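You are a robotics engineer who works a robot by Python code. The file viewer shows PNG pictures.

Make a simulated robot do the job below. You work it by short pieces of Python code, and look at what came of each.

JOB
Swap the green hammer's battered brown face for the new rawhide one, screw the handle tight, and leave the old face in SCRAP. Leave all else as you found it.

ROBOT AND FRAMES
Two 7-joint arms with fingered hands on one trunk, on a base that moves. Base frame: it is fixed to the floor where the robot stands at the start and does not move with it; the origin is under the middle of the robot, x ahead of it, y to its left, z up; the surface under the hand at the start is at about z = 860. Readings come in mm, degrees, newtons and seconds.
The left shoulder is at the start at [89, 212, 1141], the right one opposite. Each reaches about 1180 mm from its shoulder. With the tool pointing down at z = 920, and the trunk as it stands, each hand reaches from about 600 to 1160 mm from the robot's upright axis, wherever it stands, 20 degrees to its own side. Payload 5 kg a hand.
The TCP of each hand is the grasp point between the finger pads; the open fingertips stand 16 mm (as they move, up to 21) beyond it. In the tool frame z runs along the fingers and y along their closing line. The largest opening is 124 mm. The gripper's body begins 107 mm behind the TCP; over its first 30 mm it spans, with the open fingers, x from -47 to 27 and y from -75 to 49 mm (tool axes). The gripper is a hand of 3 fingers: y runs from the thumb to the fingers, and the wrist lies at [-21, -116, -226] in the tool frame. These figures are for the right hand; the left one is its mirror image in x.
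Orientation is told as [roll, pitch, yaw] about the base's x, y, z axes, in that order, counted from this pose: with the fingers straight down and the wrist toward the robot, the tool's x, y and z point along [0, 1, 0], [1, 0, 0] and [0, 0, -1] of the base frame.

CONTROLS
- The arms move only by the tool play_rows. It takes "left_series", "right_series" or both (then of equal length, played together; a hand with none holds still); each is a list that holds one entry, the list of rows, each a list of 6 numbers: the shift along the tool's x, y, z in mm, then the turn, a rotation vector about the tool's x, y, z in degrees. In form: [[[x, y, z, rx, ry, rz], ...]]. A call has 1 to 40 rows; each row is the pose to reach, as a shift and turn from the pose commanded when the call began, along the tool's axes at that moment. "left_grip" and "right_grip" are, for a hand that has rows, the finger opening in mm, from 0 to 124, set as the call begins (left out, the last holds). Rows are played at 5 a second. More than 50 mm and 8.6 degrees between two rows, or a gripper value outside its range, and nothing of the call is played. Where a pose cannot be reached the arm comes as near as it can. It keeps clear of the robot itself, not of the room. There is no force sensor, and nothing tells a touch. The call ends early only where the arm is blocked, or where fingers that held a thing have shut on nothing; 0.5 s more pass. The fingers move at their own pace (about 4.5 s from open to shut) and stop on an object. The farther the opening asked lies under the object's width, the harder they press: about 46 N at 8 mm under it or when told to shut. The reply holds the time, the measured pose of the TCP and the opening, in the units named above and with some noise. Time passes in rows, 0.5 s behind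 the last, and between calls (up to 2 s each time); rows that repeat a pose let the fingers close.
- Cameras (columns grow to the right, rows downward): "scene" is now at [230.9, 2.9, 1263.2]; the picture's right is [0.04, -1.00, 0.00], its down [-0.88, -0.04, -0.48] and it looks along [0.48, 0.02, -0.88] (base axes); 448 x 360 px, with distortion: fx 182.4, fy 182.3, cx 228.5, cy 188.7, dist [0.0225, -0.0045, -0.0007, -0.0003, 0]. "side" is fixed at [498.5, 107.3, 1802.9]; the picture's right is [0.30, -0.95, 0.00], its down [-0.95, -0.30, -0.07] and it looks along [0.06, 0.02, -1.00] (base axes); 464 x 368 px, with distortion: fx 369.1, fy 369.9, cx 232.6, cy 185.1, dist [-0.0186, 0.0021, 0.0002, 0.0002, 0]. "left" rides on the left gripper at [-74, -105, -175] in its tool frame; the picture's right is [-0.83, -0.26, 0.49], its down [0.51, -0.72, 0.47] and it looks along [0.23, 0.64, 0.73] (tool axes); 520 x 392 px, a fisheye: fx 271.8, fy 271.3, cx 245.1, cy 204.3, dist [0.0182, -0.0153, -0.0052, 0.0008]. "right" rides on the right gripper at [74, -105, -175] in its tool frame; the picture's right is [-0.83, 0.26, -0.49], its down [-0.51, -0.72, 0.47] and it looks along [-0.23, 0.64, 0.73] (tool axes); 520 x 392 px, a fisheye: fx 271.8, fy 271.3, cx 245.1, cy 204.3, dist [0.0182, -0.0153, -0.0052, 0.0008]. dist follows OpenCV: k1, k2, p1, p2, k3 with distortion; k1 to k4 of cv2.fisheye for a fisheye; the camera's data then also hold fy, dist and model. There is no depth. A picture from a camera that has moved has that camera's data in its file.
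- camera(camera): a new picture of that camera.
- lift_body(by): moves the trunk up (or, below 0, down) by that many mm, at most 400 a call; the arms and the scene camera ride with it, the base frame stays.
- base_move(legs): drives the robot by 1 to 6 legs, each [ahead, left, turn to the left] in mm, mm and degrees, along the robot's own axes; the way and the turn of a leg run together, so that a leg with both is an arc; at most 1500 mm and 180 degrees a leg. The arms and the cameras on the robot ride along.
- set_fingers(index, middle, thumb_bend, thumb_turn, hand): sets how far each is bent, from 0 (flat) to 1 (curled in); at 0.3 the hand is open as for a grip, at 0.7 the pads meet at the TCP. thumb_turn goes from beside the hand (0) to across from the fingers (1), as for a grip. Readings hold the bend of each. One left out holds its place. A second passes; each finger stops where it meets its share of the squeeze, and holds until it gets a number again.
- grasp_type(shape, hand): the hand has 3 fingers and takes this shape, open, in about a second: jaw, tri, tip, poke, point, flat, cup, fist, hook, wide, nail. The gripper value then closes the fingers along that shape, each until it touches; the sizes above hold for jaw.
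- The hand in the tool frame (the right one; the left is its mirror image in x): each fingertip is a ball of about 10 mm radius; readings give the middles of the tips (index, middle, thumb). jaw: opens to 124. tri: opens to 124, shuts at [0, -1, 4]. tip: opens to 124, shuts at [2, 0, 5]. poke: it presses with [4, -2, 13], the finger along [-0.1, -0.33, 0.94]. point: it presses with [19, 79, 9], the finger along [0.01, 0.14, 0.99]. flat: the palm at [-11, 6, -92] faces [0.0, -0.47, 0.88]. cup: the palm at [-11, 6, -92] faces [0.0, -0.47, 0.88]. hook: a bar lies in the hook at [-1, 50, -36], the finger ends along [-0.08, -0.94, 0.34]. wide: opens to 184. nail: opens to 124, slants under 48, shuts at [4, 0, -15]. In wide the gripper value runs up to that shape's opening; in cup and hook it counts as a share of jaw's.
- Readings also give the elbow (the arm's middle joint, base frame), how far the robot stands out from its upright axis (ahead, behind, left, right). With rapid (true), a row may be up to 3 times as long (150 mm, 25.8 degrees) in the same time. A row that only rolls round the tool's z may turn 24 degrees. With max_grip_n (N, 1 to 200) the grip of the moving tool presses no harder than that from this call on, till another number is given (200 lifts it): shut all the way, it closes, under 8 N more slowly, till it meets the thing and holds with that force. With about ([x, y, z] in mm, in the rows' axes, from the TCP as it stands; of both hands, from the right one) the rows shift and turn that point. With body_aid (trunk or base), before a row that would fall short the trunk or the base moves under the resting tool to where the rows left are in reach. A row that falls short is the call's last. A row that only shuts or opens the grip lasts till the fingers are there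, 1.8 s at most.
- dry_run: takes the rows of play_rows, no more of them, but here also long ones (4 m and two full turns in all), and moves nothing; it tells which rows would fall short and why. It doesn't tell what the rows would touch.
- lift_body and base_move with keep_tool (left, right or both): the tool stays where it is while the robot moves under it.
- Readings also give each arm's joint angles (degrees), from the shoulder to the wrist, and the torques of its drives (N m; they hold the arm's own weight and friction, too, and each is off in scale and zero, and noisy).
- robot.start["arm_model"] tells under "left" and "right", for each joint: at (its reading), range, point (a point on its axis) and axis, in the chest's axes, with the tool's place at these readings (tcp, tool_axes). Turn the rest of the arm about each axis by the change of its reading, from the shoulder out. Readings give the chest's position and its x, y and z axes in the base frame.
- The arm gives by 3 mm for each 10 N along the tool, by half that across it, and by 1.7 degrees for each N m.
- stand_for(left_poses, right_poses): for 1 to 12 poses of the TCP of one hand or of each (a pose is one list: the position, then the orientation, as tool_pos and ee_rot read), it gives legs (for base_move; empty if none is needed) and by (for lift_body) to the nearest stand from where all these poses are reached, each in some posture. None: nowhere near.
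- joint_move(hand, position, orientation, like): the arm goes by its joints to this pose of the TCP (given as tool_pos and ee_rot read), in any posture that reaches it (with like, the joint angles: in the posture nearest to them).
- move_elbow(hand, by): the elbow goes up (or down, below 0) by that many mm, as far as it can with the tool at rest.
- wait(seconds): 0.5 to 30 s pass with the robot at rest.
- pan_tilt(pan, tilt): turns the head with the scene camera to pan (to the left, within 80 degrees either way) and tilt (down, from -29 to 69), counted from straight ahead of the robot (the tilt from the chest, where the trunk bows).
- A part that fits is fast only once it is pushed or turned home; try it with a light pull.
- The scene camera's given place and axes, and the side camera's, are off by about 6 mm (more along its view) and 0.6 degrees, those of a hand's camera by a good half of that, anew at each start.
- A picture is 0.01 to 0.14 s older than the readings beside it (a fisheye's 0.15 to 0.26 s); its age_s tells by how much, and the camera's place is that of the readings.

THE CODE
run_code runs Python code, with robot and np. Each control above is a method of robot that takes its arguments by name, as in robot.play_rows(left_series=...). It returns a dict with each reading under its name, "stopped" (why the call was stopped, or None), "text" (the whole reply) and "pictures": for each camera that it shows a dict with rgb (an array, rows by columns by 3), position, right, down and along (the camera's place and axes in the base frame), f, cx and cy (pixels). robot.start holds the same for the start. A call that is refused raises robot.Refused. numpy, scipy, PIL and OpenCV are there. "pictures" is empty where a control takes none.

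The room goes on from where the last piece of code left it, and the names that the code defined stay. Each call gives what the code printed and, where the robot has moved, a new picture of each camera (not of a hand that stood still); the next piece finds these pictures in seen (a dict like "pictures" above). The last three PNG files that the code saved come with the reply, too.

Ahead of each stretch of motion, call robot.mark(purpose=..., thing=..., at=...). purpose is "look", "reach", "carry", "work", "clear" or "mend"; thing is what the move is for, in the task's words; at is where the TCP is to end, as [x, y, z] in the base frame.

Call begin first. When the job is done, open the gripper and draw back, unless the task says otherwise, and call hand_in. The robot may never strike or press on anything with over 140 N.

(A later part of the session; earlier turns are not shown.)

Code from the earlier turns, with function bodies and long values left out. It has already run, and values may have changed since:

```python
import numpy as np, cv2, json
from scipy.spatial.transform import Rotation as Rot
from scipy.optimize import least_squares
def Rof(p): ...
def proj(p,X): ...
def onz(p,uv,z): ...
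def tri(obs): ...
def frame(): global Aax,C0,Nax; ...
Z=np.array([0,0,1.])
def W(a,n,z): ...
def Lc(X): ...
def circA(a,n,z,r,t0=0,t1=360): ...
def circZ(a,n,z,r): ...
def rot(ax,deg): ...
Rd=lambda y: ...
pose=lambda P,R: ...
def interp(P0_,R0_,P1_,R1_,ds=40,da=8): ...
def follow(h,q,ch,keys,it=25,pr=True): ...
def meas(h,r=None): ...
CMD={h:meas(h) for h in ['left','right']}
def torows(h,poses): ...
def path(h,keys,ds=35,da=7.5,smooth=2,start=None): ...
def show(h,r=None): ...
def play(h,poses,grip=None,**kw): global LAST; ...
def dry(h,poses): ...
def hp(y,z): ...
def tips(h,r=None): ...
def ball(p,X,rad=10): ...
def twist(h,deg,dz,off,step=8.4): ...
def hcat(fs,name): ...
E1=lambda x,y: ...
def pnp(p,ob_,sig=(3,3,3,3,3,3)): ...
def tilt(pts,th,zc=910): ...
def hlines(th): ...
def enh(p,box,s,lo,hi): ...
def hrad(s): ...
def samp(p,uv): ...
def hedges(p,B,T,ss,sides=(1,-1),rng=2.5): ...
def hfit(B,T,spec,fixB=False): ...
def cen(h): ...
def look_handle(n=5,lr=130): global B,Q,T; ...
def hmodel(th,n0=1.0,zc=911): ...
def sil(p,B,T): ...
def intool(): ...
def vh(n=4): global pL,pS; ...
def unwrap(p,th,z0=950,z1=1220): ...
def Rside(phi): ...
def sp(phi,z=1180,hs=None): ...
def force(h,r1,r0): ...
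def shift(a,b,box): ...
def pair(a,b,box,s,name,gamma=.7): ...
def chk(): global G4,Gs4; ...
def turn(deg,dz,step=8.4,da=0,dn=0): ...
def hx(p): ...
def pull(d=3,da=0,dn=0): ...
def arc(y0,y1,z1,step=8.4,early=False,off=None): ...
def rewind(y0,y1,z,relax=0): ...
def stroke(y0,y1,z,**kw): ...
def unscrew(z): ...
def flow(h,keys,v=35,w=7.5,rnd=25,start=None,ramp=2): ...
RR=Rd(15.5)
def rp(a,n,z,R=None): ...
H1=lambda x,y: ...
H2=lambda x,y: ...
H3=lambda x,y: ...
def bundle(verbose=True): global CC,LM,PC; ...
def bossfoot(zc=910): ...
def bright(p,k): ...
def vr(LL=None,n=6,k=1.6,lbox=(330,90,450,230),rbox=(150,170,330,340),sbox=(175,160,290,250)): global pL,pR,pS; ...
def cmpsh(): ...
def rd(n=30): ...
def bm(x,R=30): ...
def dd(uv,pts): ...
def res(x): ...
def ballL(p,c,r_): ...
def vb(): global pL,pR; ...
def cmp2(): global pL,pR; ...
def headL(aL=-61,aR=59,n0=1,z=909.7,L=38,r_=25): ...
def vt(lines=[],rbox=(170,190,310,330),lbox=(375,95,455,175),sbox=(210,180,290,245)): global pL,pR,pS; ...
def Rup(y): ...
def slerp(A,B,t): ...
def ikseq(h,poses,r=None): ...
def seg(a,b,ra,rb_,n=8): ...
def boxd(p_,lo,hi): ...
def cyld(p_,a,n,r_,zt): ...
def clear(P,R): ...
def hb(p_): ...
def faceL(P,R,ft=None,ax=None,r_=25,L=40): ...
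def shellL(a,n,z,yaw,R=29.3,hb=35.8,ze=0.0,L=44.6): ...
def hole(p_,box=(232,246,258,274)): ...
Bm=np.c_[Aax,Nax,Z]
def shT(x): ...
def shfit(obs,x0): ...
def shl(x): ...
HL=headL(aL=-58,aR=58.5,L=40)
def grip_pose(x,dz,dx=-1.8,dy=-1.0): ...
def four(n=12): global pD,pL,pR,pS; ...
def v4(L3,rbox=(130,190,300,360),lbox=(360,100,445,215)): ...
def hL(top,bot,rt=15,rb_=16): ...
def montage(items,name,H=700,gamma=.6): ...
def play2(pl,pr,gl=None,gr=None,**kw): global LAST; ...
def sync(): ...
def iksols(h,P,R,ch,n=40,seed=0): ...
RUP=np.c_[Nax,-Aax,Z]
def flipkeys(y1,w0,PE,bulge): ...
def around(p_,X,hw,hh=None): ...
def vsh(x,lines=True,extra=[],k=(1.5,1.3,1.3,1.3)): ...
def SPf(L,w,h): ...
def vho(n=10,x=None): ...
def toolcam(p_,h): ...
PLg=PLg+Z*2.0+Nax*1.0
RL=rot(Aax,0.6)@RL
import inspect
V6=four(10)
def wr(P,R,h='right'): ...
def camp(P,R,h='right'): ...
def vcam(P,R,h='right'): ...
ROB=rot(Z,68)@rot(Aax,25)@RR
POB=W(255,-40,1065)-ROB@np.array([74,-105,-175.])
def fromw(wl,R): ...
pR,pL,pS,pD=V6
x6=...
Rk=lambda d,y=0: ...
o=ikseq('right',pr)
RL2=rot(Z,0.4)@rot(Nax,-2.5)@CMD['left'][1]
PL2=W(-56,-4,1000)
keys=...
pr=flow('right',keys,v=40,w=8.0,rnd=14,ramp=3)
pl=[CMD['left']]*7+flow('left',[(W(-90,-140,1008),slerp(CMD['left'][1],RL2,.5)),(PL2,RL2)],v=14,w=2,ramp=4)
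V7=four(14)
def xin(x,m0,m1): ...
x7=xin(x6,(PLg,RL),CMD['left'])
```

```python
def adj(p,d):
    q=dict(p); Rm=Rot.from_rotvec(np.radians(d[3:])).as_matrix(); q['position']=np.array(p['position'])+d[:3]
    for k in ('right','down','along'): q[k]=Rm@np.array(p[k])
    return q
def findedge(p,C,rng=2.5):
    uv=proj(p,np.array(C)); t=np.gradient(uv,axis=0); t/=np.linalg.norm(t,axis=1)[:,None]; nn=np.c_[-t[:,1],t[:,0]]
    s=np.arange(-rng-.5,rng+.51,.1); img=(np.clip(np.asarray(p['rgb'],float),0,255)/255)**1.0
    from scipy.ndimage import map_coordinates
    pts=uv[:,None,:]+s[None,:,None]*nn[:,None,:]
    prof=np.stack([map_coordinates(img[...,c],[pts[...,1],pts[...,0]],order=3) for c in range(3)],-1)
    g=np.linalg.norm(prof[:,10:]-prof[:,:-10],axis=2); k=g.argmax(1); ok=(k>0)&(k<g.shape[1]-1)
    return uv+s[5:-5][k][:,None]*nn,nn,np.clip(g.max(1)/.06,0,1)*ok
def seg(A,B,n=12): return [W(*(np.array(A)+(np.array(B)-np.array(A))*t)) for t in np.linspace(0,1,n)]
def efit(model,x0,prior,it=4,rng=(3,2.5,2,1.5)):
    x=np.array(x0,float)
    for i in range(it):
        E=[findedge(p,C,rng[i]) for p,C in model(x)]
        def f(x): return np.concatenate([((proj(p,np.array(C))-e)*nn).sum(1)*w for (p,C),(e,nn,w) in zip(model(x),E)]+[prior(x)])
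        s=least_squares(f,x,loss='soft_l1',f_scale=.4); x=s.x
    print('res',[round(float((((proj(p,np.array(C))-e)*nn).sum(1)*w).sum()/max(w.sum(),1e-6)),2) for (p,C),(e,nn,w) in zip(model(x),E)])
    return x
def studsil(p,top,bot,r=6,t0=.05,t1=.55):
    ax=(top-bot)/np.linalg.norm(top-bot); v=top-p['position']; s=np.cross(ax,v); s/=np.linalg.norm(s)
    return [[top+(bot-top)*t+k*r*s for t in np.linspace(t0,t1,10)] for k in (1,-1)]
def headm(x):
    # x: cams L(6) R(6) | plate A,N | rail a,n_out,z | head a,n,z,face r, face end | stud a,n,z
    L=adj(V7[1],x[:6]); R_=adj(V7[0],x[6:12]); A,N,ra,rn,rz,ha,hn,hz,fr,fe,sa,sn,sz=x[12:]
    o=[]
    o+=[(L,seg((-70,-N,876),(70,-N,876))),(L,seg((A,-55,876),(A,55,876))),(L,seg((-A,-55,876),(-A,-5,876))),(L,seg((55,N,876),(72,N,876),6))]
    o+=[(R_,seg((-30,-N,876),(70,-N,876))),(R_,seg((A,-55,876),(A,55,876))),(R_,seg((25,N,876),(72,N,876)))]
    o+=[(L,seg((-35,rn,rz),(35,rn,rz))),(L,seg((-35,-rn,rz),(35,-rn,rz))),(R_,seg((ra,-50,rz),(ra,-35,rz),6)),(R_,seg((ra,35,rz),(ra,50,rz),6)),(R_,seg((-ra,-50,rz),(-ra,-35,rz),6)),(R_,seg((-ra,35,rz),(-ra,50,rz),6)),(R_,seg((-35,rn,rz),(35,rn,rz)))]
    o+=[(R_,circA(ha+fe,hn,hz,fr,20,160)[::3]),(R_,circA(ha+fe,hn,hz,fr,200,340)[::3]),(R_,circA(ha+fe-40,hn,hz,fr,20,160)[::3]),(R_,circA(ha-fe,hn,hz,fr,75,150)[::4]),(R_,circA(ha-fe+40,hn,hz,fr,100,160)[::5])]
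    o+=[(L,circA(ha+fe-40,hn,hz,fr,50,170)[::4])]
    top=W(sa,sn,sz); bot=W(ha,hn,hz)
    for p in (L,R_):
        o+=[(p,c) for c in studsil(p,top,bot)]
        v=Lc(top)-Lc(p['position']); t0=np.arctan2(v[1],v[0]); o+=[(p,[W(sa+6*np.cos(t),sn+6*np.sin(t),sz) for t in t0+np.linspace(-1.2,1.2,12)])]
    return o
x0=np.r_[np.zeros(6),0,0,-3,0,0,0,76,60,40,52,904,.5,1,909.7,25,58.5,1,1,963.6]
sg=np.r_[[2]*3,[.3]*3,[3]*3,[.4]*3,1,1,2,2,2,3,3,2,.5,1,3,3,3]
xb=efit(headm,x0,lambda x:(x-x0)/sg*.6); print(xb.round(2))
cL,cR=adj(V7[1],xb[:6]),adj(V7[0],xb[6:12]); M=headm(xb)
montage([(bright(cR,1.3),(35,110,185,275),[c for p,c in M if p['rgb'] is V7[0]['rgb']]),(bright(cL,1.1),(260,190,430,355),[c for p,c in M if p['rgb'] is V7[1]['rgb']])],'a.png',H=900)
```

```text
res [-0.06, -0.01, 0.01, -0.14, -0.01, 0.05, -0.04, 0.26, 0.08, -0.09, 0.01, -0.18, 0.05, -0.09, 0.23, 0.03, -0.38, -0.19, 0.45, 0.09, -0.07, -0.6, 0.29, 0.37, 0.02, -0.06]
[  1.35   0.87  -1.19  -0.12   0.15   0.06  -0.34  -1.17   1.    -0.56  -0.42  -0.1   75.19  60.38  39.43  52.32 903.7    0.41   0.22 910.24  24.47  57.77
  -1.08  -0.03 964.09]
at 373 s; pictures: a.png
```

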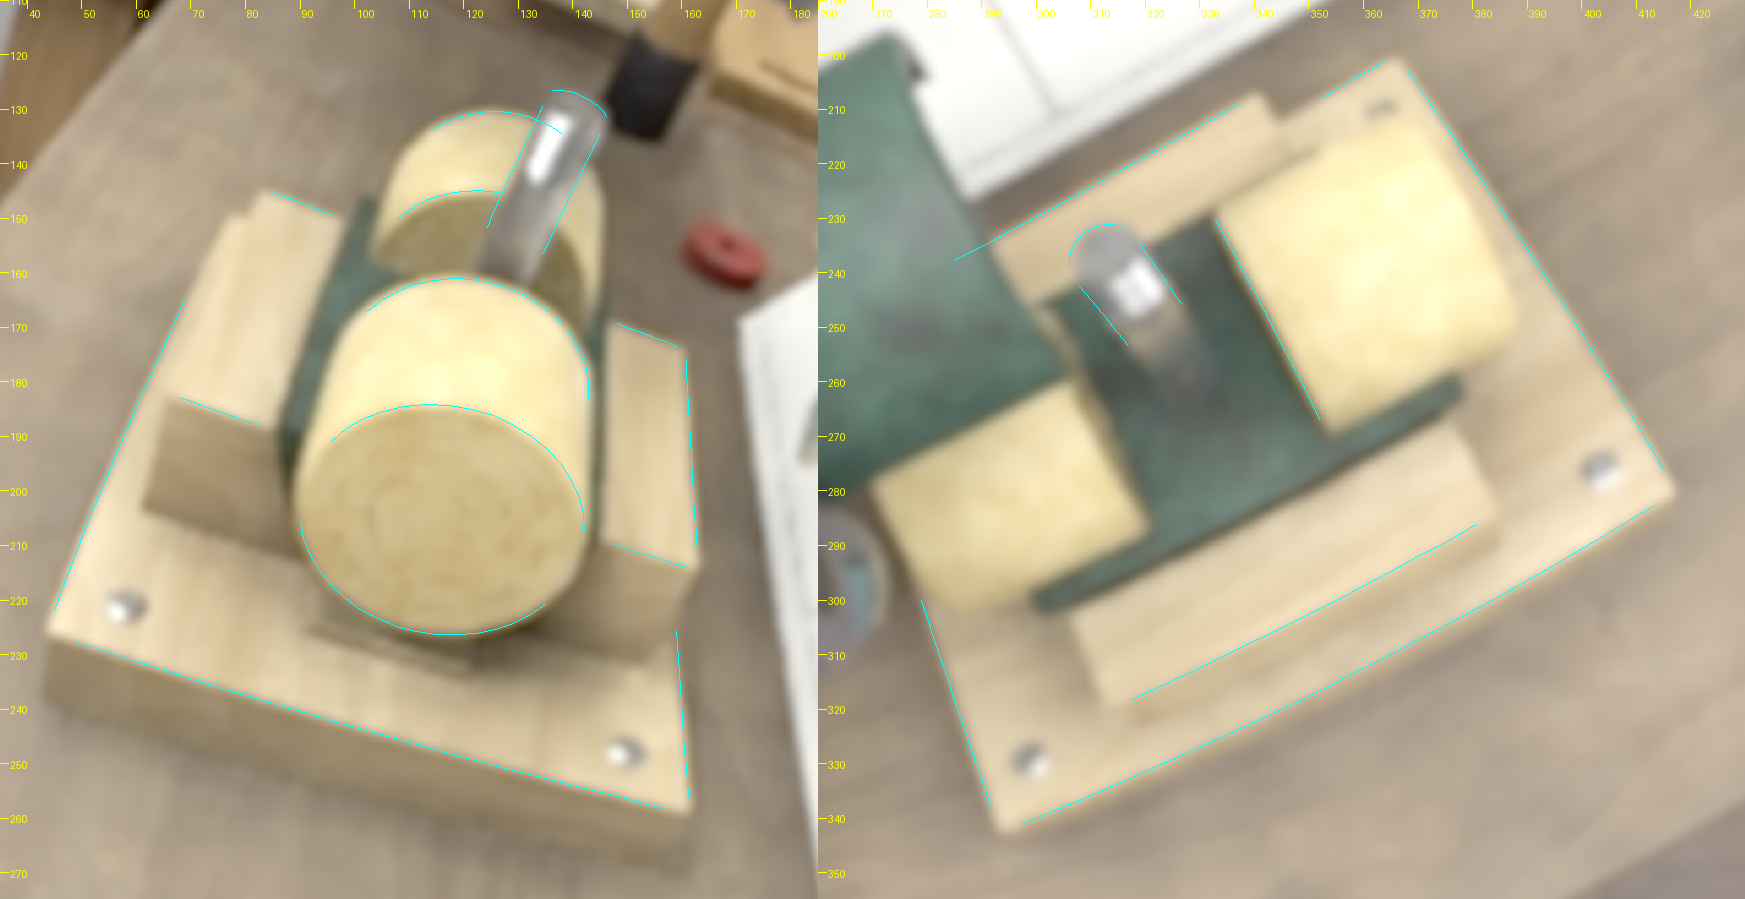

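```python
X,res=tri([(cL,(313.7,236.8)),(cR,(140.7,130.6))]); print('stud top',Lc(X).round(2),res)
print('side',Lc(onz(V7[3],(225.2,192.4),964)).round(2))
def shm(x,L,R_,S=None,D=None,dims=None):
    c,Rs=shT(x); hl,ro,ri,bh,br=dims if dims is not None else x[6:11]
    T=lambda pts:[c+Rs@np.array(p,float) for p in pts]
    arc_=lambda a,r,t0,t1,n=12:T([(a,r*np.cos(t),r*np.sin(t)) for t in np.radians(np.linspace(t0,t1,n))])
    ln=lambda A,B,n=10:T([np.array(A)+(np.array(B)-np.array(A))*t for t in np.linspace(0,1,n)])
    cz=lambda r,z,t0,t1,n=10:T([(r*np.cos(t),r*np.sin(t),z) for t in np.radians(np.linspace(t0,t1,n))])
    def sil(p,a0,a1,sg):
        v=Rs.T@(p['position']-c); d=np.hypot(v[1],v[2]); t=np.arctan2(v[2],v[1])+sg*np.arccos(ro/d)
        return ln((a0,ro*np.cos(t),ro*np.sin(t)),(a1,ro*np.cos(t),ro*np.sin(t)))
    o=[]
    if L is not None: o+=[(L,arc_(hl,ro,75,172)),(L,ln((18,-ro,0),(42,-ro,0))),(L,sil(L,25,42,-1)),(L,cz(6.5,bh,-20,110))]
    if R_ is not None: o+=[(R_,arc_(hl,ri,25,160)),(R_,ln((18,-20,0),(18,20,0))),(R_,arc_(hl,ro,5,25,5)),(R_,arc_(hl,ro,160,177,5)),(R_,sil(R_,-35,35,1)),(R_,cz(br,bh,120,230)),(R_,arc_(hl,ri,3,20,5))]
    if S is not None: o+=[(S,ln((-40,-ro,0),(-15,-ro,0),5)),(S,ln((22,-ro,0),(41,-ro,0),5)),(S,sil(S,28,41,-1))]
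    return o
d0=np.array([45,30,25.3,35,17.]); xs0=np.r_[x7+np.array([0,0,3,0,-1,0]),d0]
cS=adj(V7[2],np.zeros(6))
xs=efit(lambda x:shm(x,cL,cR),xs0,lambda x:np.r_[(x[:6]-xs0[:6])/5*.3,(x[6:]-d0)/.5*.6]); print(xs.round(2))
M=shm(xs,cL,cR)
montage([(bright(cR,1.6),(110,40,200,130),[c for p,c in M if p is cR]),(bright(cL,1.3),(200,180,315,295),[c for p,c in M if p is cL])],'a.png',H=900)
montage([(bright(cR,1.6),(110,40,200,130),shl(xs[:6])),(bright(cL,1.3),(200,180,315,295),shl(xs[:6]))],'b.png',H=900)
```

```text
stud top [  0.06   0.03 963.61] [array([ 0., -0.]), array([-0., -0.])]
side [  0.77   0.58 964.  ]
Traceback (most recent call last):
  File "code154", line 18, in efit
    E=[findedge(p,C,rng[i]) for p,C in model(x)]
                                       ~~~~~^^^
  File "code155", line 19, in <lambda>
    xs=efit(lambda x:shm(x,cL,cR),xs0,lambda x:np.r_[(x[:6]-xs0[:6])/5*.3,(x[6:]-d0)/.5*.6]); print(xs.round(2))
                     ~~~^^^^^^^^^
  File "code155", line 4, in shm
    c,Rs=shT(x); hl,ro,ri,bh,br=dims if dims is not None else x[6:11]
         ~~~^^^
  File "code107", line 6, in shT
    Rs=Bm@Rot.from_euler('xyz',x[3:],degrees=True).as_matrix(); return W(*x[:3]),Rs
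          ~~~~~~~~~~~~~~^^^^^^^^^^^^^^^^^^^^^^^^^^
ValueError: Expected `angles` to be at most 2-dimensional with width equal to number of axes specified, got (8,) for shape
at 373 s; pictures: none, as the robot has not moved
```

```python
def shT(x):
    Rs=Bm@Rot.from_euler('xyz',x[3:6],degrees=True).as_matrix(); return W(*x[:3]),Rs
xs=efit(lambda x:shm(x,cL,cR),xs0,lambda x:np.r_[(x[:6]-xs0[:6])/5*.3,(x[6:]-d0)/.5*.6]); print(xs.round(2))
M=shm(xs,cL,cR)
montage([(bright(cR,1.6),(110,40,200,130),[c for p,c in M if p is cR]),(bright(cL,1.3),(200,180,315,295),[c for p,c in M if p is cL])],'a.png',H=900)
montage([(bright(cR,1.6),(110,40,200,130),shl(xs[:6])),(bright(cL,1.3),(200,180,315,295),shl(xs[:6]))],'b.png',H=900)
```

```text
res [0.01, 0.07, 0.07, 0.0, 0.03, -0.06, 0.47, -1.18, -0.2, 0.18, 0.03]
[-55.07  -2.98 995.96   0.2   -0.66  -0.03  46.14  30.12  22.96  35.2   16.94]
at 373 s; pictures: a.png, b.png
```

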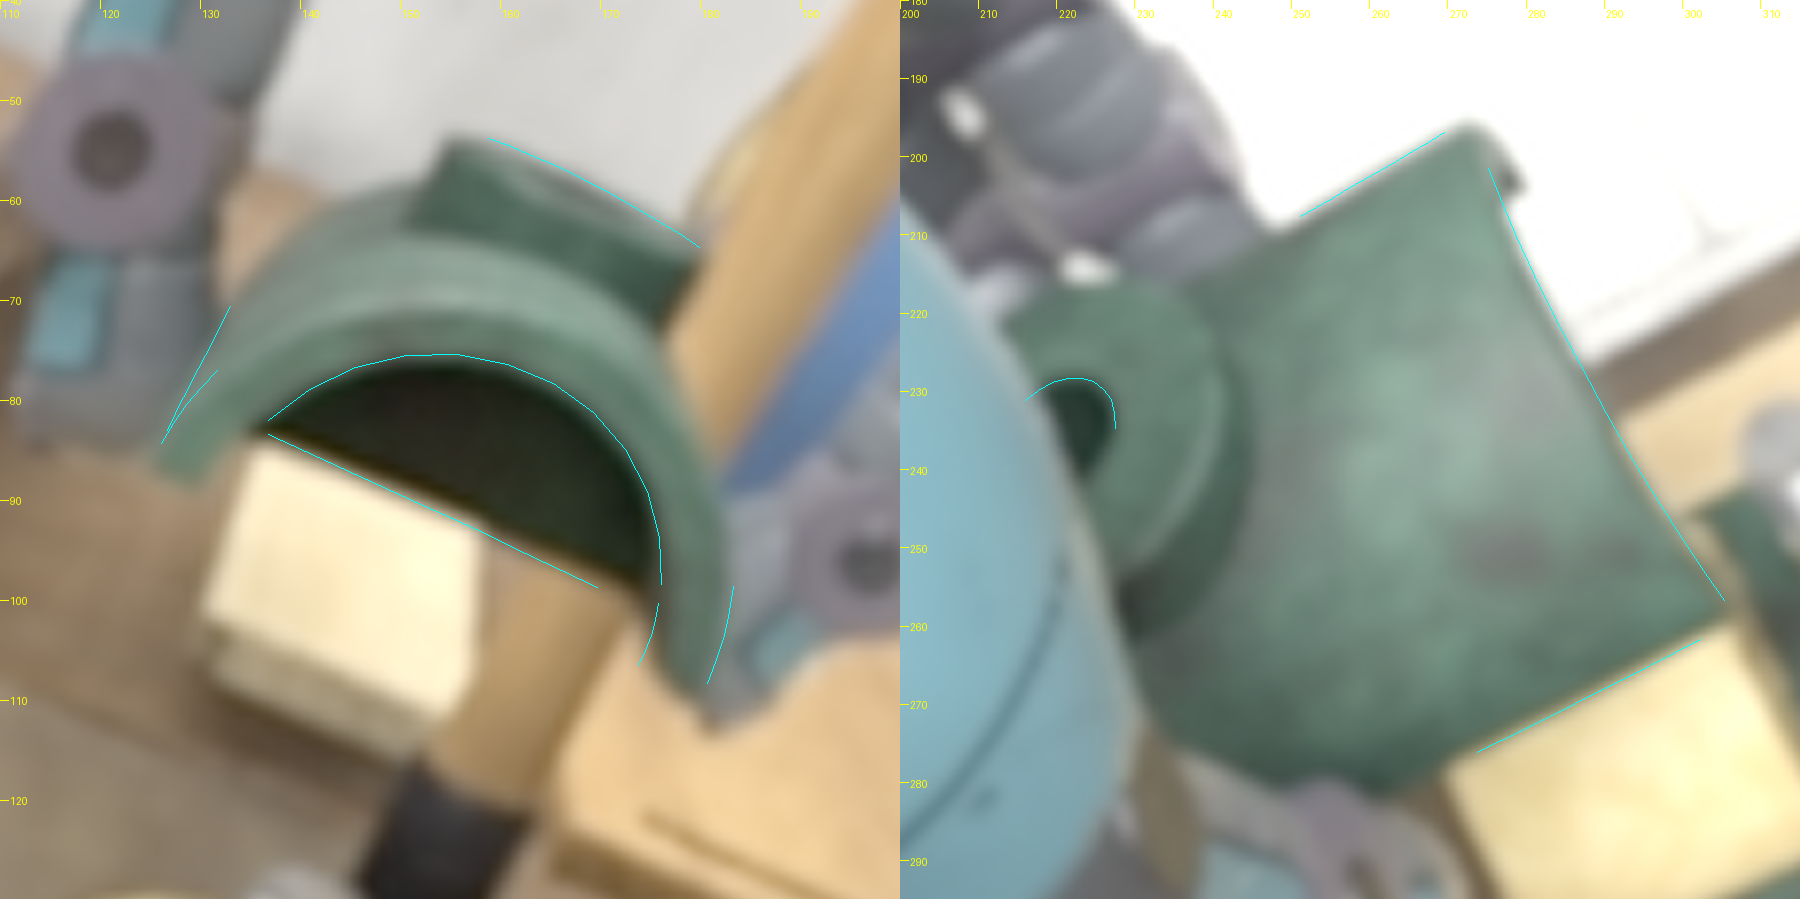

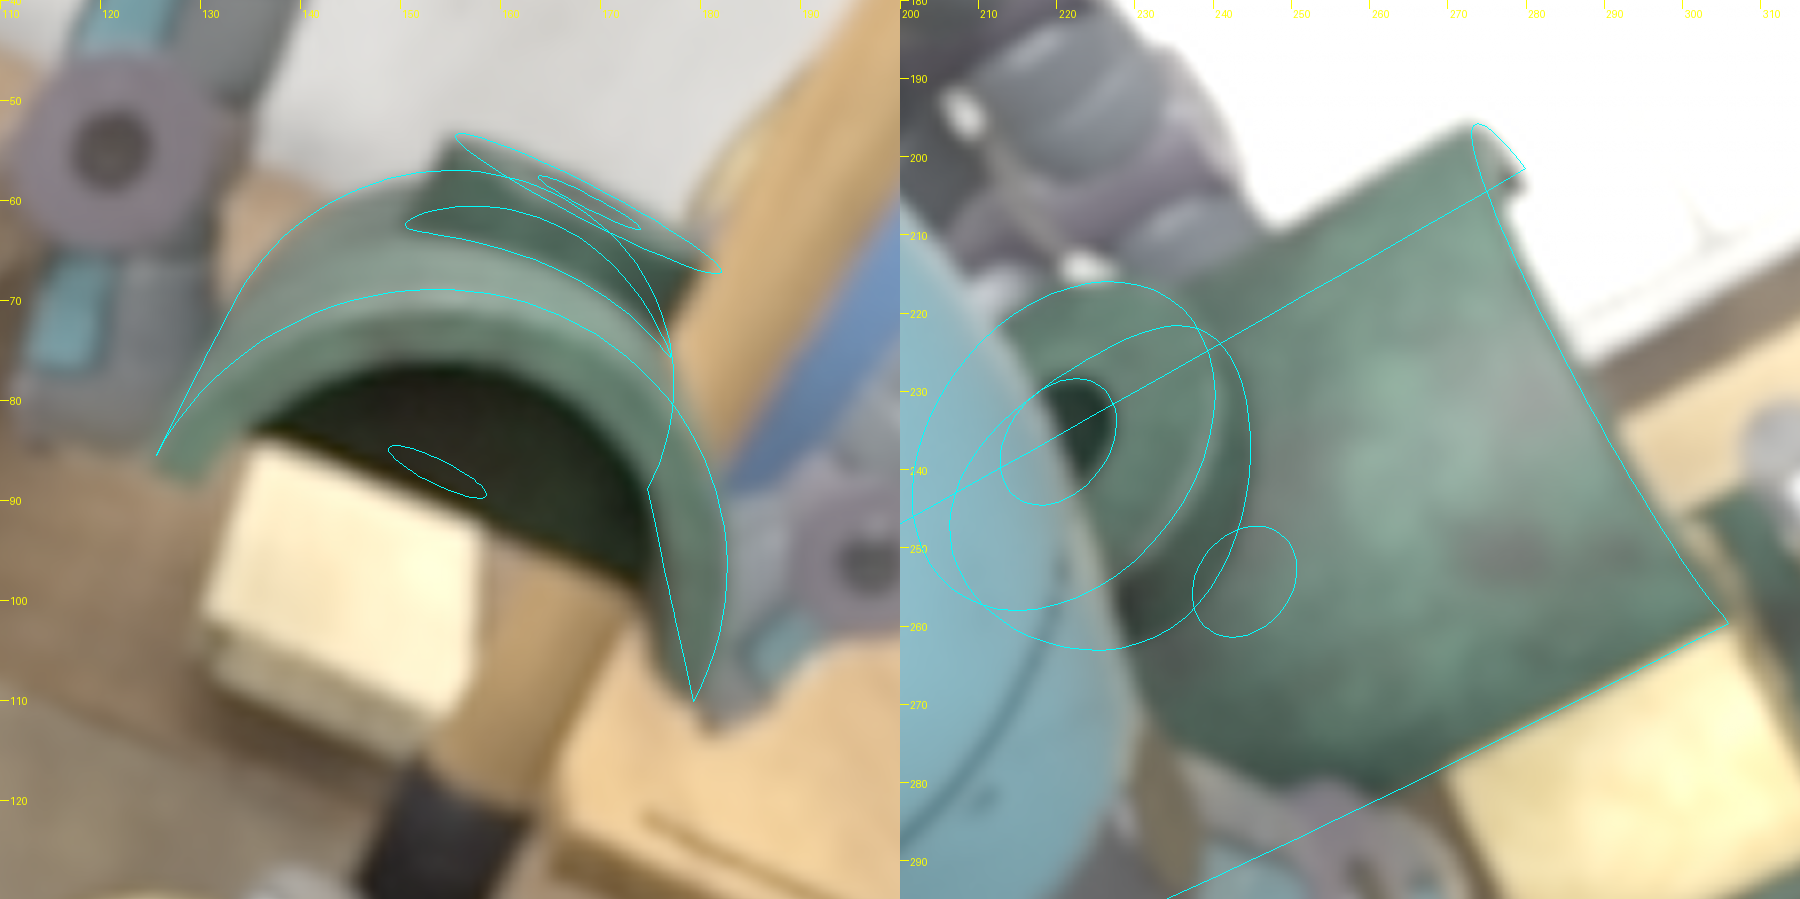

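```python
def shm(x,L,R_,dims=None):
    c,Rs=shT(x); hl,ro,ri,bh,br,dz,hr=dims if dims is not None else x[6:13]
    T=lambda pts:[c+Rs@np.array(p,float) for p in pts]
    arc_=lambda a,r,t0,t1,n=12:T([(a,r*np.cos(t),r*np.sin(t)-dz) for t in np.radians(np.linspace(t0,t1,n))])
    ln=lambda A,B,n=10:T([np.array(A)+(np.array(B)-np.array(A))*t for t in np.linspace(0,1,n)])
    cz=lambda r,z,t0,t1,n=10:T([(r*np.cos(t),r*np.sin(t),z) for t in np.radians(np.linspace(t0,t1,n))])
    bb=lambda t0,t1,n=8:T([(br*np.cos(t),br*np.sin(t),np.sqrt(ro**2-(br*np.sin(t))**2)-dz) for t in np.radians(np.linspace(t0,t1,n))])
    def sil(p,a0,a1,sg):
        v=Rs.T@(p['position']-c); v[2]+=dz; d=np.hypot(v[1],v[2]); t=np.arctan2(v[2],v[1])+sg*np.arccos(ro/d)
        return ln((a0,ro*np.cos(t),ro*np.sin(t)-dz),(a1,ro*np.cos(t),ro*np.sin(t)-dz))
    o=[]
    if L is not None: o+=[(L,arc_(hl,ro,75,170)),(L,ln((18,-ro,0),(42,-ro,0))),(L,sil(L,25,42,-1)),(L,cz(hr,bh,-40,110)),(L,cz(br,bh,-70,10)),(L,bb(-55,10)),(L,arc_(hl,ro,8,25,4))]
    if R_ is not None: o+=[(R_,arc_(hl,ri,25,155)),(R_,ln((18,-20,0),(18,20,0))),(R_,arc_(hl,ro,60,130)),(R_,arc_(hl,ro,8,30,5)),(R_,arc_(-hl,ro,130,170,6)),(R_,cz(br,bh,120,230)),(R_,arc_(hl,ri,5,20,5)),(R_,arc_(hl,ri,162,174,4)),(R_,bb(-60,50)),(R_,ln((-2,-br,bh-9),(-2,-br,bh-2),4)),(R_,ln((2,br,bh-9),(2,br,bh-2),4))]
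    return o
d0=np.array([45,30,25,35,17.,1,6.5]); xs0=np.r_[xs[:6],d0]
xs=efit(lambda x:shm(x,cL,cR),xs0,lambda x:np.r_[(x[:6]-xs0[:6])/5*.3,(x[6:]-d0)/np.array([.5,.5,.5,1,1,1,.3])*.4]); print(xs.round(2))
M=shm(xs,cL,cR)
montage([(bright(cR,1.6),(110,40,200,130),[c for p,c in M if p is cR]),(bright(cL,1.3),(200,180,315,295),[c for p,c in M if p is cL])],'a.png',H=900)
montage([(bright(V7[2],1.),(240,100,305,165),shl(xs[:6])+HL),(bright(V7[3],1.2),(190,160,260,230),shl(xs[:6])+HL)],'b.png',H=900)
```

```text
res [0.24, -0.15, 0.52, 0.03, -0.1, -0.02, 0.51, -0.34, 0.09, 0.43, 0.82, 0.46, 0.31, 1.03, 1.25, 0.05, 0.37, 0.9]
[-55.4   -2.4  996.12   2.37   0.63   0.67  45.48  30.07  23.95  35.19  16.71   1.02   6.37]
at 373 s; pictures: a.png, b.png
```

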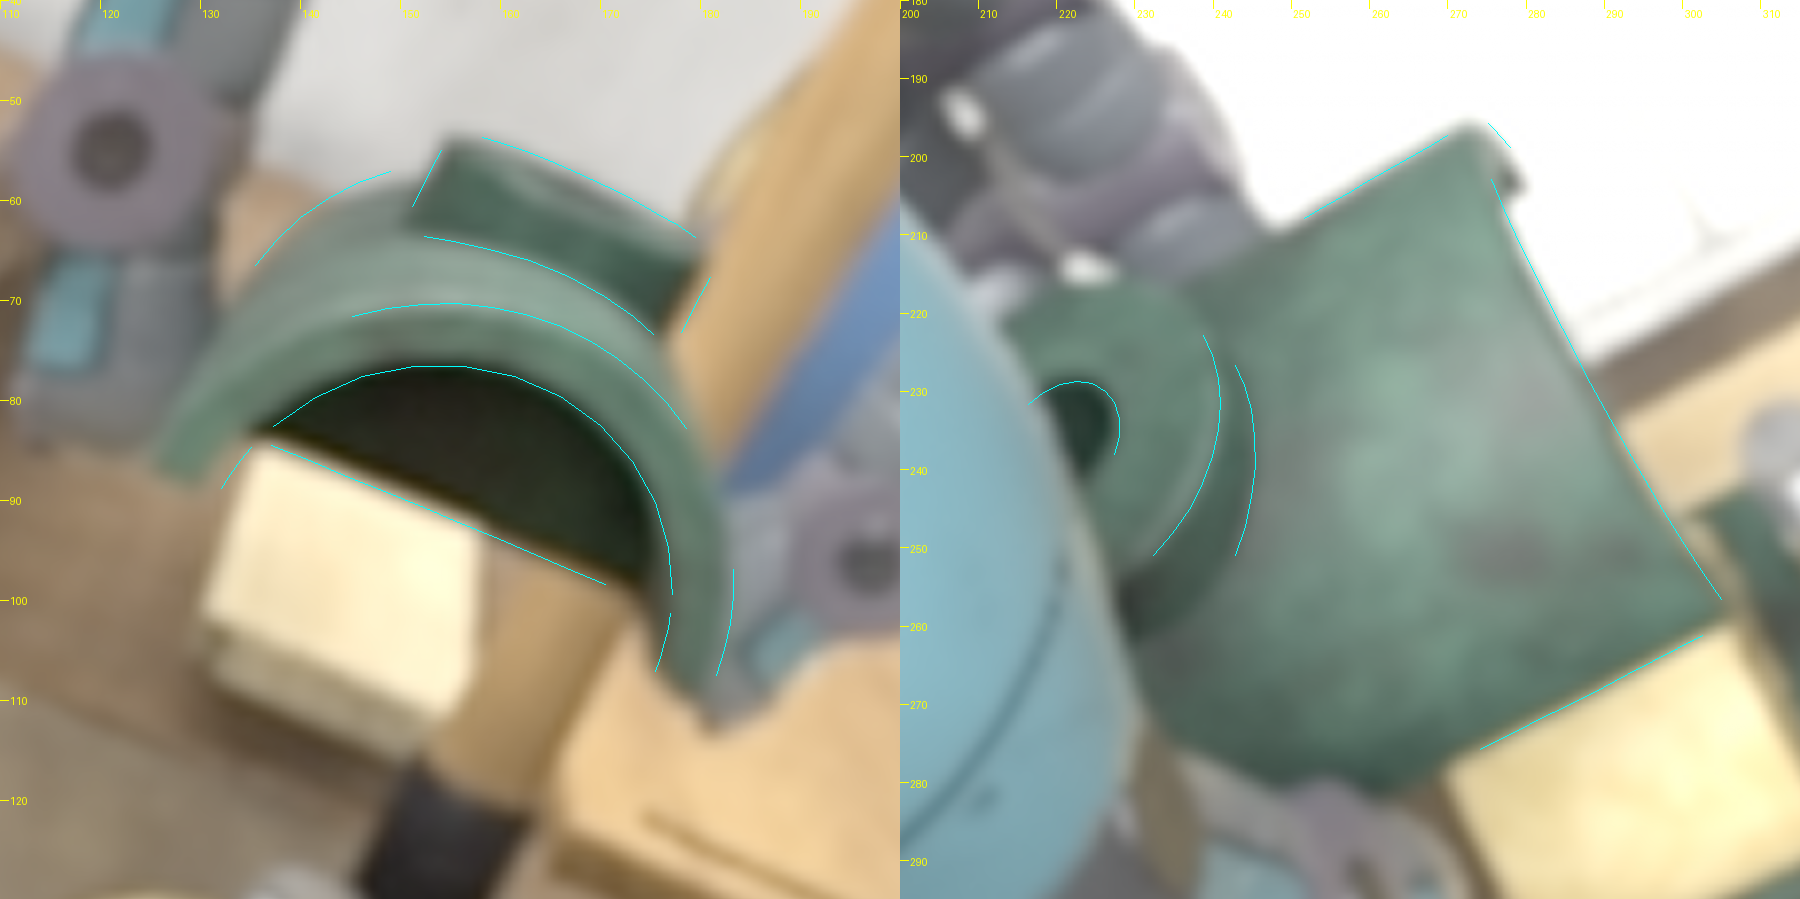

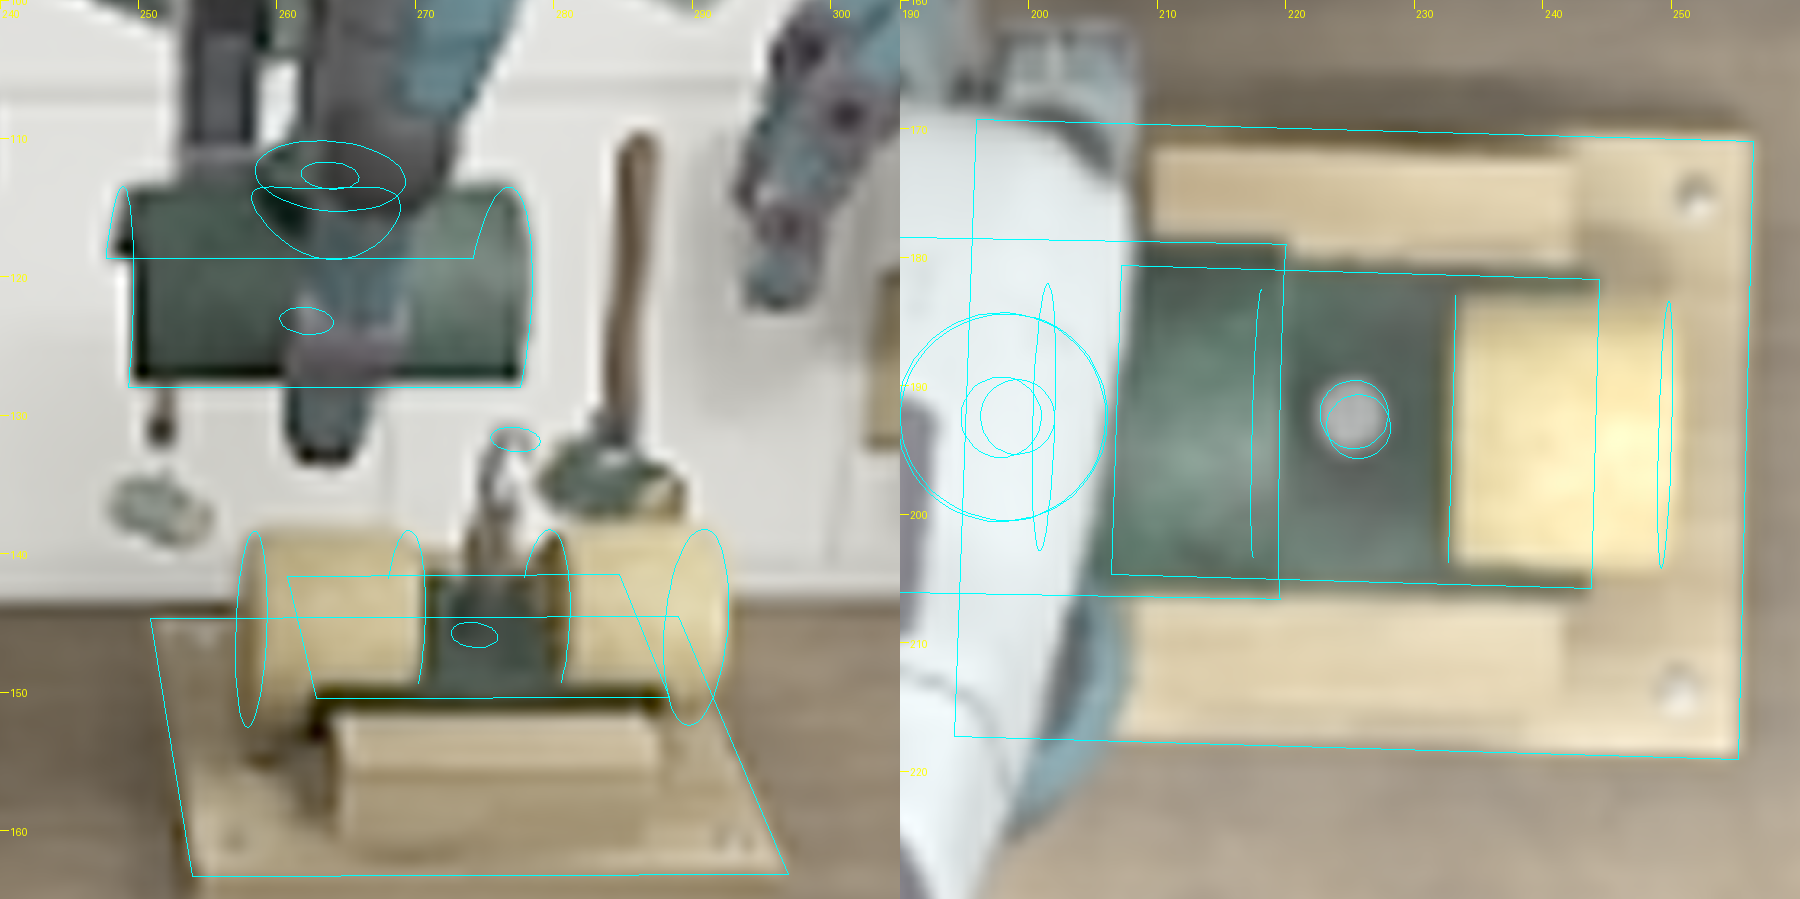

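```python
src=inspect.getsource(findedge).replace('**1.0','**2.2').replace('/.06,','/.02,'); exec(src)
pri=lambda x:np.r_[(x[:6]-xs0[:6])/5*.3,(x[6:]-d0)/np.array([.5,.5,.5,1,1,1,.3])*.4]
xs=efit(lambda x:shm(x,cL,cR),xs0,pri); print(xs.round(2))
xsA=xs.copy()
def mvshell(x,to,drot=(0,0,0),base=None):
    P,R=base or CMD['left']; c=W(*x[:3]); T=Bm@Rot.from_euler('xyz',drot,degrees=True).as_matrix()@Bm.T
    return (W(*to)+T@(P-c),T@R)
assert abs(xs[0]+55.3)<1 and abs(xs[1]+2.7)<1 and abs(xs[2]-996)<1.5
G=mvshell(xs,(0.06,0.03,971),(-0.7*np.clip(xs[3],-2.5,2.5),-0.7*np.clip(xs[4],-1.5,1.5),0))
CA=CMD['left']
robot.mark(purpose='carry',thing='upper shell of the hammer head',at=list(map(float,G[0])))
pl=flow('left',[(G[0]+14*Z-8*Aax,G[1]),G],v=9,w=1,rnd=10,ramp=3); pl.append(pl[-1])
rA=play('left',pl)
V8=four(14)
cL,cR=adj(V8[1],xb[:6]),adj(V8[0],xb[6:12])
xs0=np.r_[xin(xs,CA,G),d0]; print(xs0.round(2))
xs=efit(lambda x:shm(x,cL,cR),xs0,pri); print(xs.round(2))
M=shm(xs,cL,cR)
montage([(bright(cR,1.6),(90,65,200,175),[c for p,c in M if p is cR]+[circZ(.06,.03,963.6,6)]),(bright(cL,1.3),(200,180,345,325),[c for p,c in M if p is cL])],'a.png',H=900)
```

```text
res [0.15, -0.08, 0.25, -0.05, -0.1, 0.1, 0.44, -0.25, 0.04, 0.12, 1.32, 0.18, 0.17, 1.08, 1.43, -0.16, 0.83, 0.62]
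[-55.    -2.01 995.45   2.71   0.2    1.04  45.32  30.87  25.07  36.26  16.78   1.47   6.64]
left t 375.8 stop None loc [  0.61  -2.46 974.7 ] rpy [-1.3, -1.1, 16.0] d [ 1.57 -0.65 -0.91] drot [0.3  0.14 0.02] w 55.2
   tips [[-8.1, 37.3, 4.9], [16.2, 37.6, 4.0], [0.2, -39.0, 4.2]] q [137.9, 11.6, -101.2, 89.3, 66.1, -74.0, 84.6] tq [51.71, 2.41, 19.45, -5.35, -1.76, 0.67, 0.13] chest [-237.4, 92.3, 1149.0]
[  0.06   0.03 971.     0.96   0.09   1.04  45.    30.    25.    35.    17.     1.     6.5 ]
res [0.2, -0.14, 0.06, -0.04, -0.02, 0.06, 0.87, -0.2, -0.04, 0.09, -0.16, 0.36, 0.03, 1.32, -0.15, 0.12, 0.35, -0.07]
[ -0.99  -1.56 972.38   0.81   1.4    0.47  45.28  30.26  25.12  36.43  17.14   0.25   6.71]
at 376 s; pictures: scene, left, side, a.png
```

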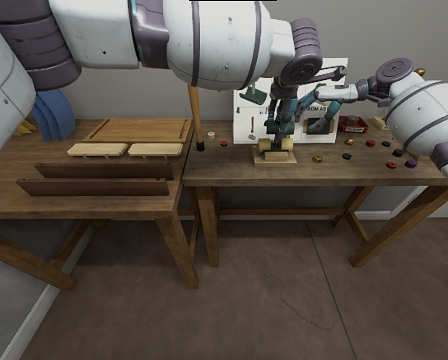

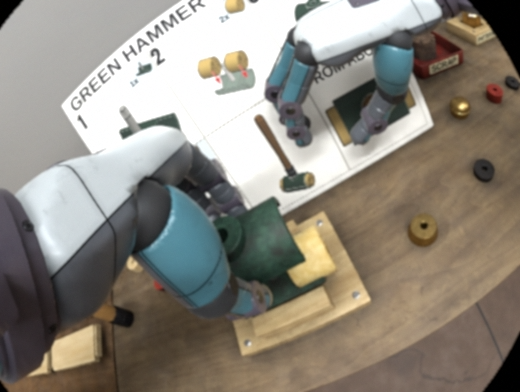

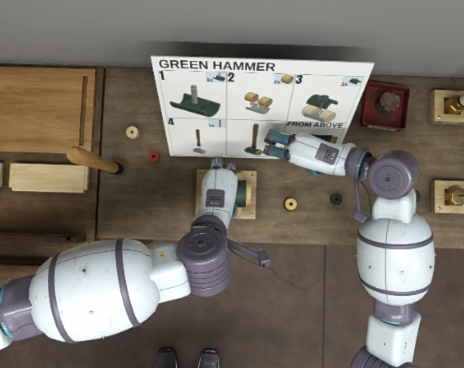

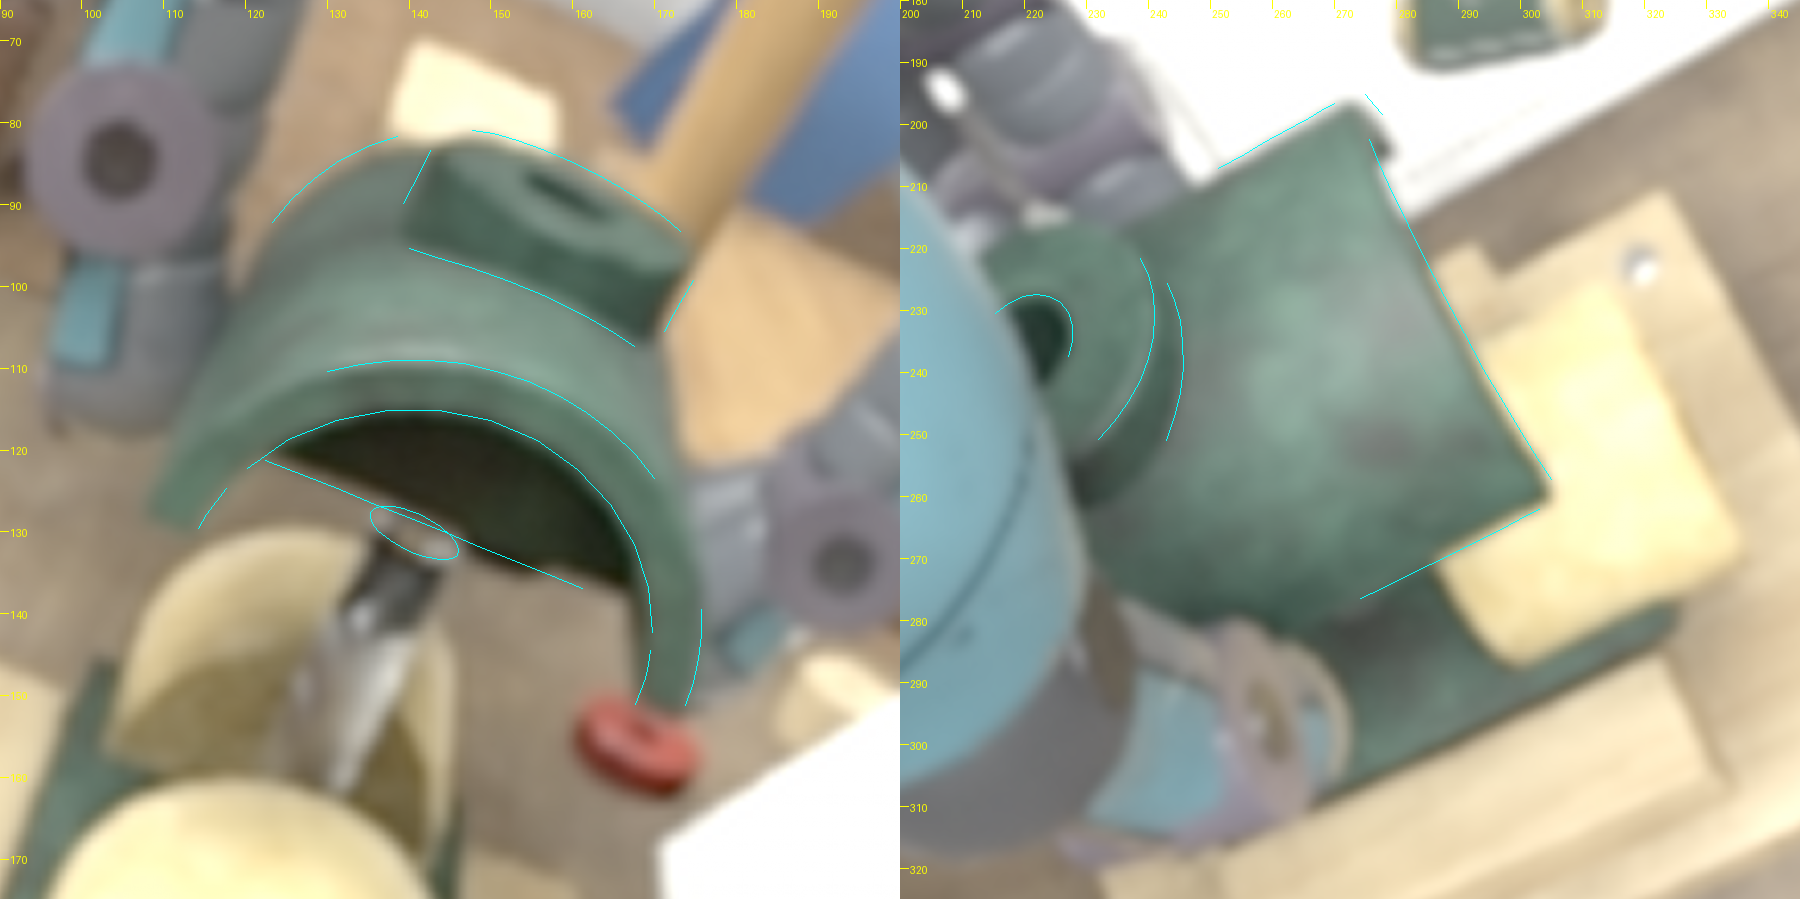

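```python
print('R shift',shift(V7[0],V8[0],(45,215,160,262)),shift(V7[0],V8[0],(50,310,95,355)),'L shell',shift(V7[1],V8[1],(222,222,270,262)))
def cradleL(L,dm,near=-70):
    A,N,ra,rn,rz,ha,hn,hz,fr,fe=dm
    return [(L,seg((near,-N,876),(70,-N,876))),(L,seg((A,-55,876),(A,55,876))),(L,seg((-A,-55,876),(-A,-25,876),6)),(L,seg((58,N,876),(72,N,876),6)),(L,seg((-30,-rn,rz),(35,-rn,rz))),(L,circA(ha+fe-40,hn,hz,fr,120,170)[::8])]
def cradleR(R_,dm):
    A,N,ra,rn,rz,ha,hn,hz,fr,fe=dm
    return [(R_,seg((-30,-N,876),(70,-N,876))),(R_,seg((A,-55,876),(A,55,876))),(R_,seg((25,N,876),(72,N,876))),(R_,seg((ra,-50,rz),(ra,-35,rz),6)),(R_,seg((ra,35,rz),(ra,50,rz),6)),(R_,seg((-ra,-50,rz),(-ra,-35,rz),6)),(R_,seg((-ra,35,rz),(-ra,50,rz),6)),(R_,seg((-35,rn,rz),(35,rn,rz))),(R_,circA(ha+fe,hn,hz,fr,20,160)[::3]),(R_,circA(ha+fe,hn,hz,fr,180,360)[::3]),(R_,circA(ha+fe-40,hn,hz,fr,20,160)[::3]),(R_,circA(ha-fe,hn,hz,fr,95,150)[::4])]
def onto(c0,c1,x):
    T=Rof(c1)@Rof(c0).T; U,_,Vt=np.linalg.svd(T); T=U@Vt; c,Rs=shT(x); c=c1['position']+T@(c-c0['position'])
    return np.r_[Lc(c),Rot.from_matrix(Bm.T@T@Rs).as_euler('xyz',degrees=True),x[6:]]
def withrgb(c,p): q=dict(c); q['rgb']=p['rgb']; return q
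def cams(x): 
    R7=adj(V7[0],x[12:18]); return adj(V7[1],x[:6]),adj(V8[1],x[6:12]),R7,withrgb(adj(R7,np.r_[x[41:44],0,0,0]),V8[0])
def allm(x):
    L7,L8,R7,R8=cams(x); dm=x[18:28]; s8=x[28:41]; s7=onto(L8,L7,s8)
    return cradleL(L7,dm)+[(L7,seg((-20,dm[3],dm[4]),(35,dm[3],dm[4])))]+cradleL(L8,dm)+cradleR(R7,dm)+cradleR(R8,dm)+shm(s7,L7,R7)+shm(s8,L8,R8)
X0=np.r_[xb[:6],xb[:6],xb[6:12],xb[12:22],xs,0,0,0]
def pall(x):
    L7,L8,R7,R8=cams(x)
    return .5*np.r_[x[:3]/2,x[3:6]/.4,(x[6:9]-x[:3])/1,(x[9:12]-x[3:6])/.2,x[12:15]/3,x[15:18]/.5,(x[18:28]-x0[12:22])/sg[12:22],(x[34:41]-d0)/np.array([.5,.5,.5,1,1,1,.3]),x[41:44]/1]
for ex in (1.0,1.5,2.2):
    exec(src.replace('**2.2','**%g'%ex))
    XB=efit(allm,X0,pall,it=3,rng=(2.5,2,1.5)); L7,L8,R7,R8=cams(XB)
    X,res=tri([(L7,(313.7,236.8)),(R7,(140.7,130.6))]); print(ex,'stud',Lc(X).round(2),'head',XB[23:28].round(2),'shell',XB[28:41].round(2),'dL',(XB[6:12]-XB[:6]).round(2))
    c,Rs=shT(XB[28:41]); print('   top hole px',proj(R8,c+Rs[:,2]*XB[37]),hole(V8[0],(150,83,168,95)))
```

```text
R shift [ 0.29 -0.63] [ 0.58 -0.73] L shell [-0.28  0.64]
res [-0.02, -0.12, 0.07, -0.05, -0.05, -0.19, 0.06, 0.09, 0.12, -0.11, -0.18, 0.03, 0.14, 0.01, -0.06, 0.09, 0.05, 0.06, -0.11, 0.06, -0.0, 0.19, -0.05, -0.27, 0.07, -0.03, 0.05, 0.03, 0.05, -0.25, 0.1, -0.06, -0.12, 0.21, 0.09, -0.26, -0.1, 0.44, 0.07, 0.19, 0.08, -0.12, -0.1, 0.38, 0.0, 0.21, 0.03, -0.02, 0.67, 0.41, 0.83, -0.31, 0.22, -0.19, 0.35, -0.0, -0.38, -0.15, -0.03, -0.17, 0.0, 1.08, -0.0, -0.26, 0.27, -0.23, 0.34, -0.08, 0.78, -0.32, 0.41, -0.17, 0.08]
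1.0 stud [ -0.9    0.07 962.68] head [  0.03   0.32 910.21  24.31  57.72] shell [ -1.84  -1.5  972.42   1.02   1.39   0.21  45.02  30.07  24.77  34.95  16.7    1.18   6.1 ] dL [-0.35 -0.65  2.23 -0.    0.06 -0.01]
   top hole px [159.31  89.76] (array([159.02,  88.94]), 28)
res [0.01, -0.12, 0.05, -0.02, -0.05, -0.18, 0.01, 0.11, 0.13, -0.11, -0.22, 0.02, 0.17, -0.02, -0.06, 0.12, 0.05, 0.12, -0.07, 0.02, 0.02, 0.08, -0.04, -0.19, 0.08, -0.05, 0.03, 0.02, 0.06, -0.29, 0.11, -0.03, -0.08, 0.13, 0.03, -0.18, -0.09, 0.38, 0.03, 0.26, 0.05, -0.05, -0.05, 0.31, -0.09, 0.18, 0.09, 0.08, 0.57, 0.3, 0.85, -0.09, 0.1, -0.09, 0.21, -0.0, -0.3, -0.09, -0.06, -0.1, 0.0, 0.99, 0.01, -0.21, 0.25, -0.18, 0.2, -0.11, 1.16, -0.14, 0.3, -0.09, -0.06]
1.5 stud [ -0.74   0.1  962.93] head [  0.31   0.22 910.52  24.15  57.88] shell [ -1.59  -1.42 972.2    1.     1.35   0.34  45.23  30.24  25.08  35.57  16.88   0.91   6.36] dL [-0.17 -0.74  2.02  0.    0.08 -0.01]
   top hole px [159.43  89.67] (array([159.02,  88.94]), 28)
res [0.03, -0.1, 0.02, 0.01, -0.05, -0.17, -0.02, 0.1, 0.14, -0.07, -0.22, 0.01, 0.21, -0.01, -0.08, 0.15, 0.07, 0.14, -0.06, -0.01, -0.01, -0.01, -0.09, -0.12, 0.09, -0.05, 0.03, -0.0, 0.04, -0.35, 0.11, 0.0, -0.04, 0.06, 0.05, -0.1, -0.11, 0.33, -0.03, 0.32, 0.03, 0.01, 0.0, 0.21, -0.2, 0.16, -0.0, 0.29, 0.45, 0.18, 0.38, 0.06, -0.05, 0.29, 0.13, -0.01, -0.27, -0.04, -0.06, -0.03, 0.05, 0.81, 0.03, -0.19, 0.2, 0.06, 0.08, -0.15, 1.44, -0.04, 0.17, -0.22, -0.18]
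2.2 stud [ -0.46   0.21 963.43] head [  0.57   0.17 910.91  24.05  58.16] shell [ -1.24  -1.26 972.31   0.98   1.33   0.58  45.46  30.59  25.5   36.29  17.07   0.85   6.6 ] dL [-0.13 -0.83  1.72 -0.    0.07 -0.01]
   top hole px [159.58  89.49] (array([159.02,  88.94]), 28)
at 376 s; pictures: none, as the robot has not moved
```

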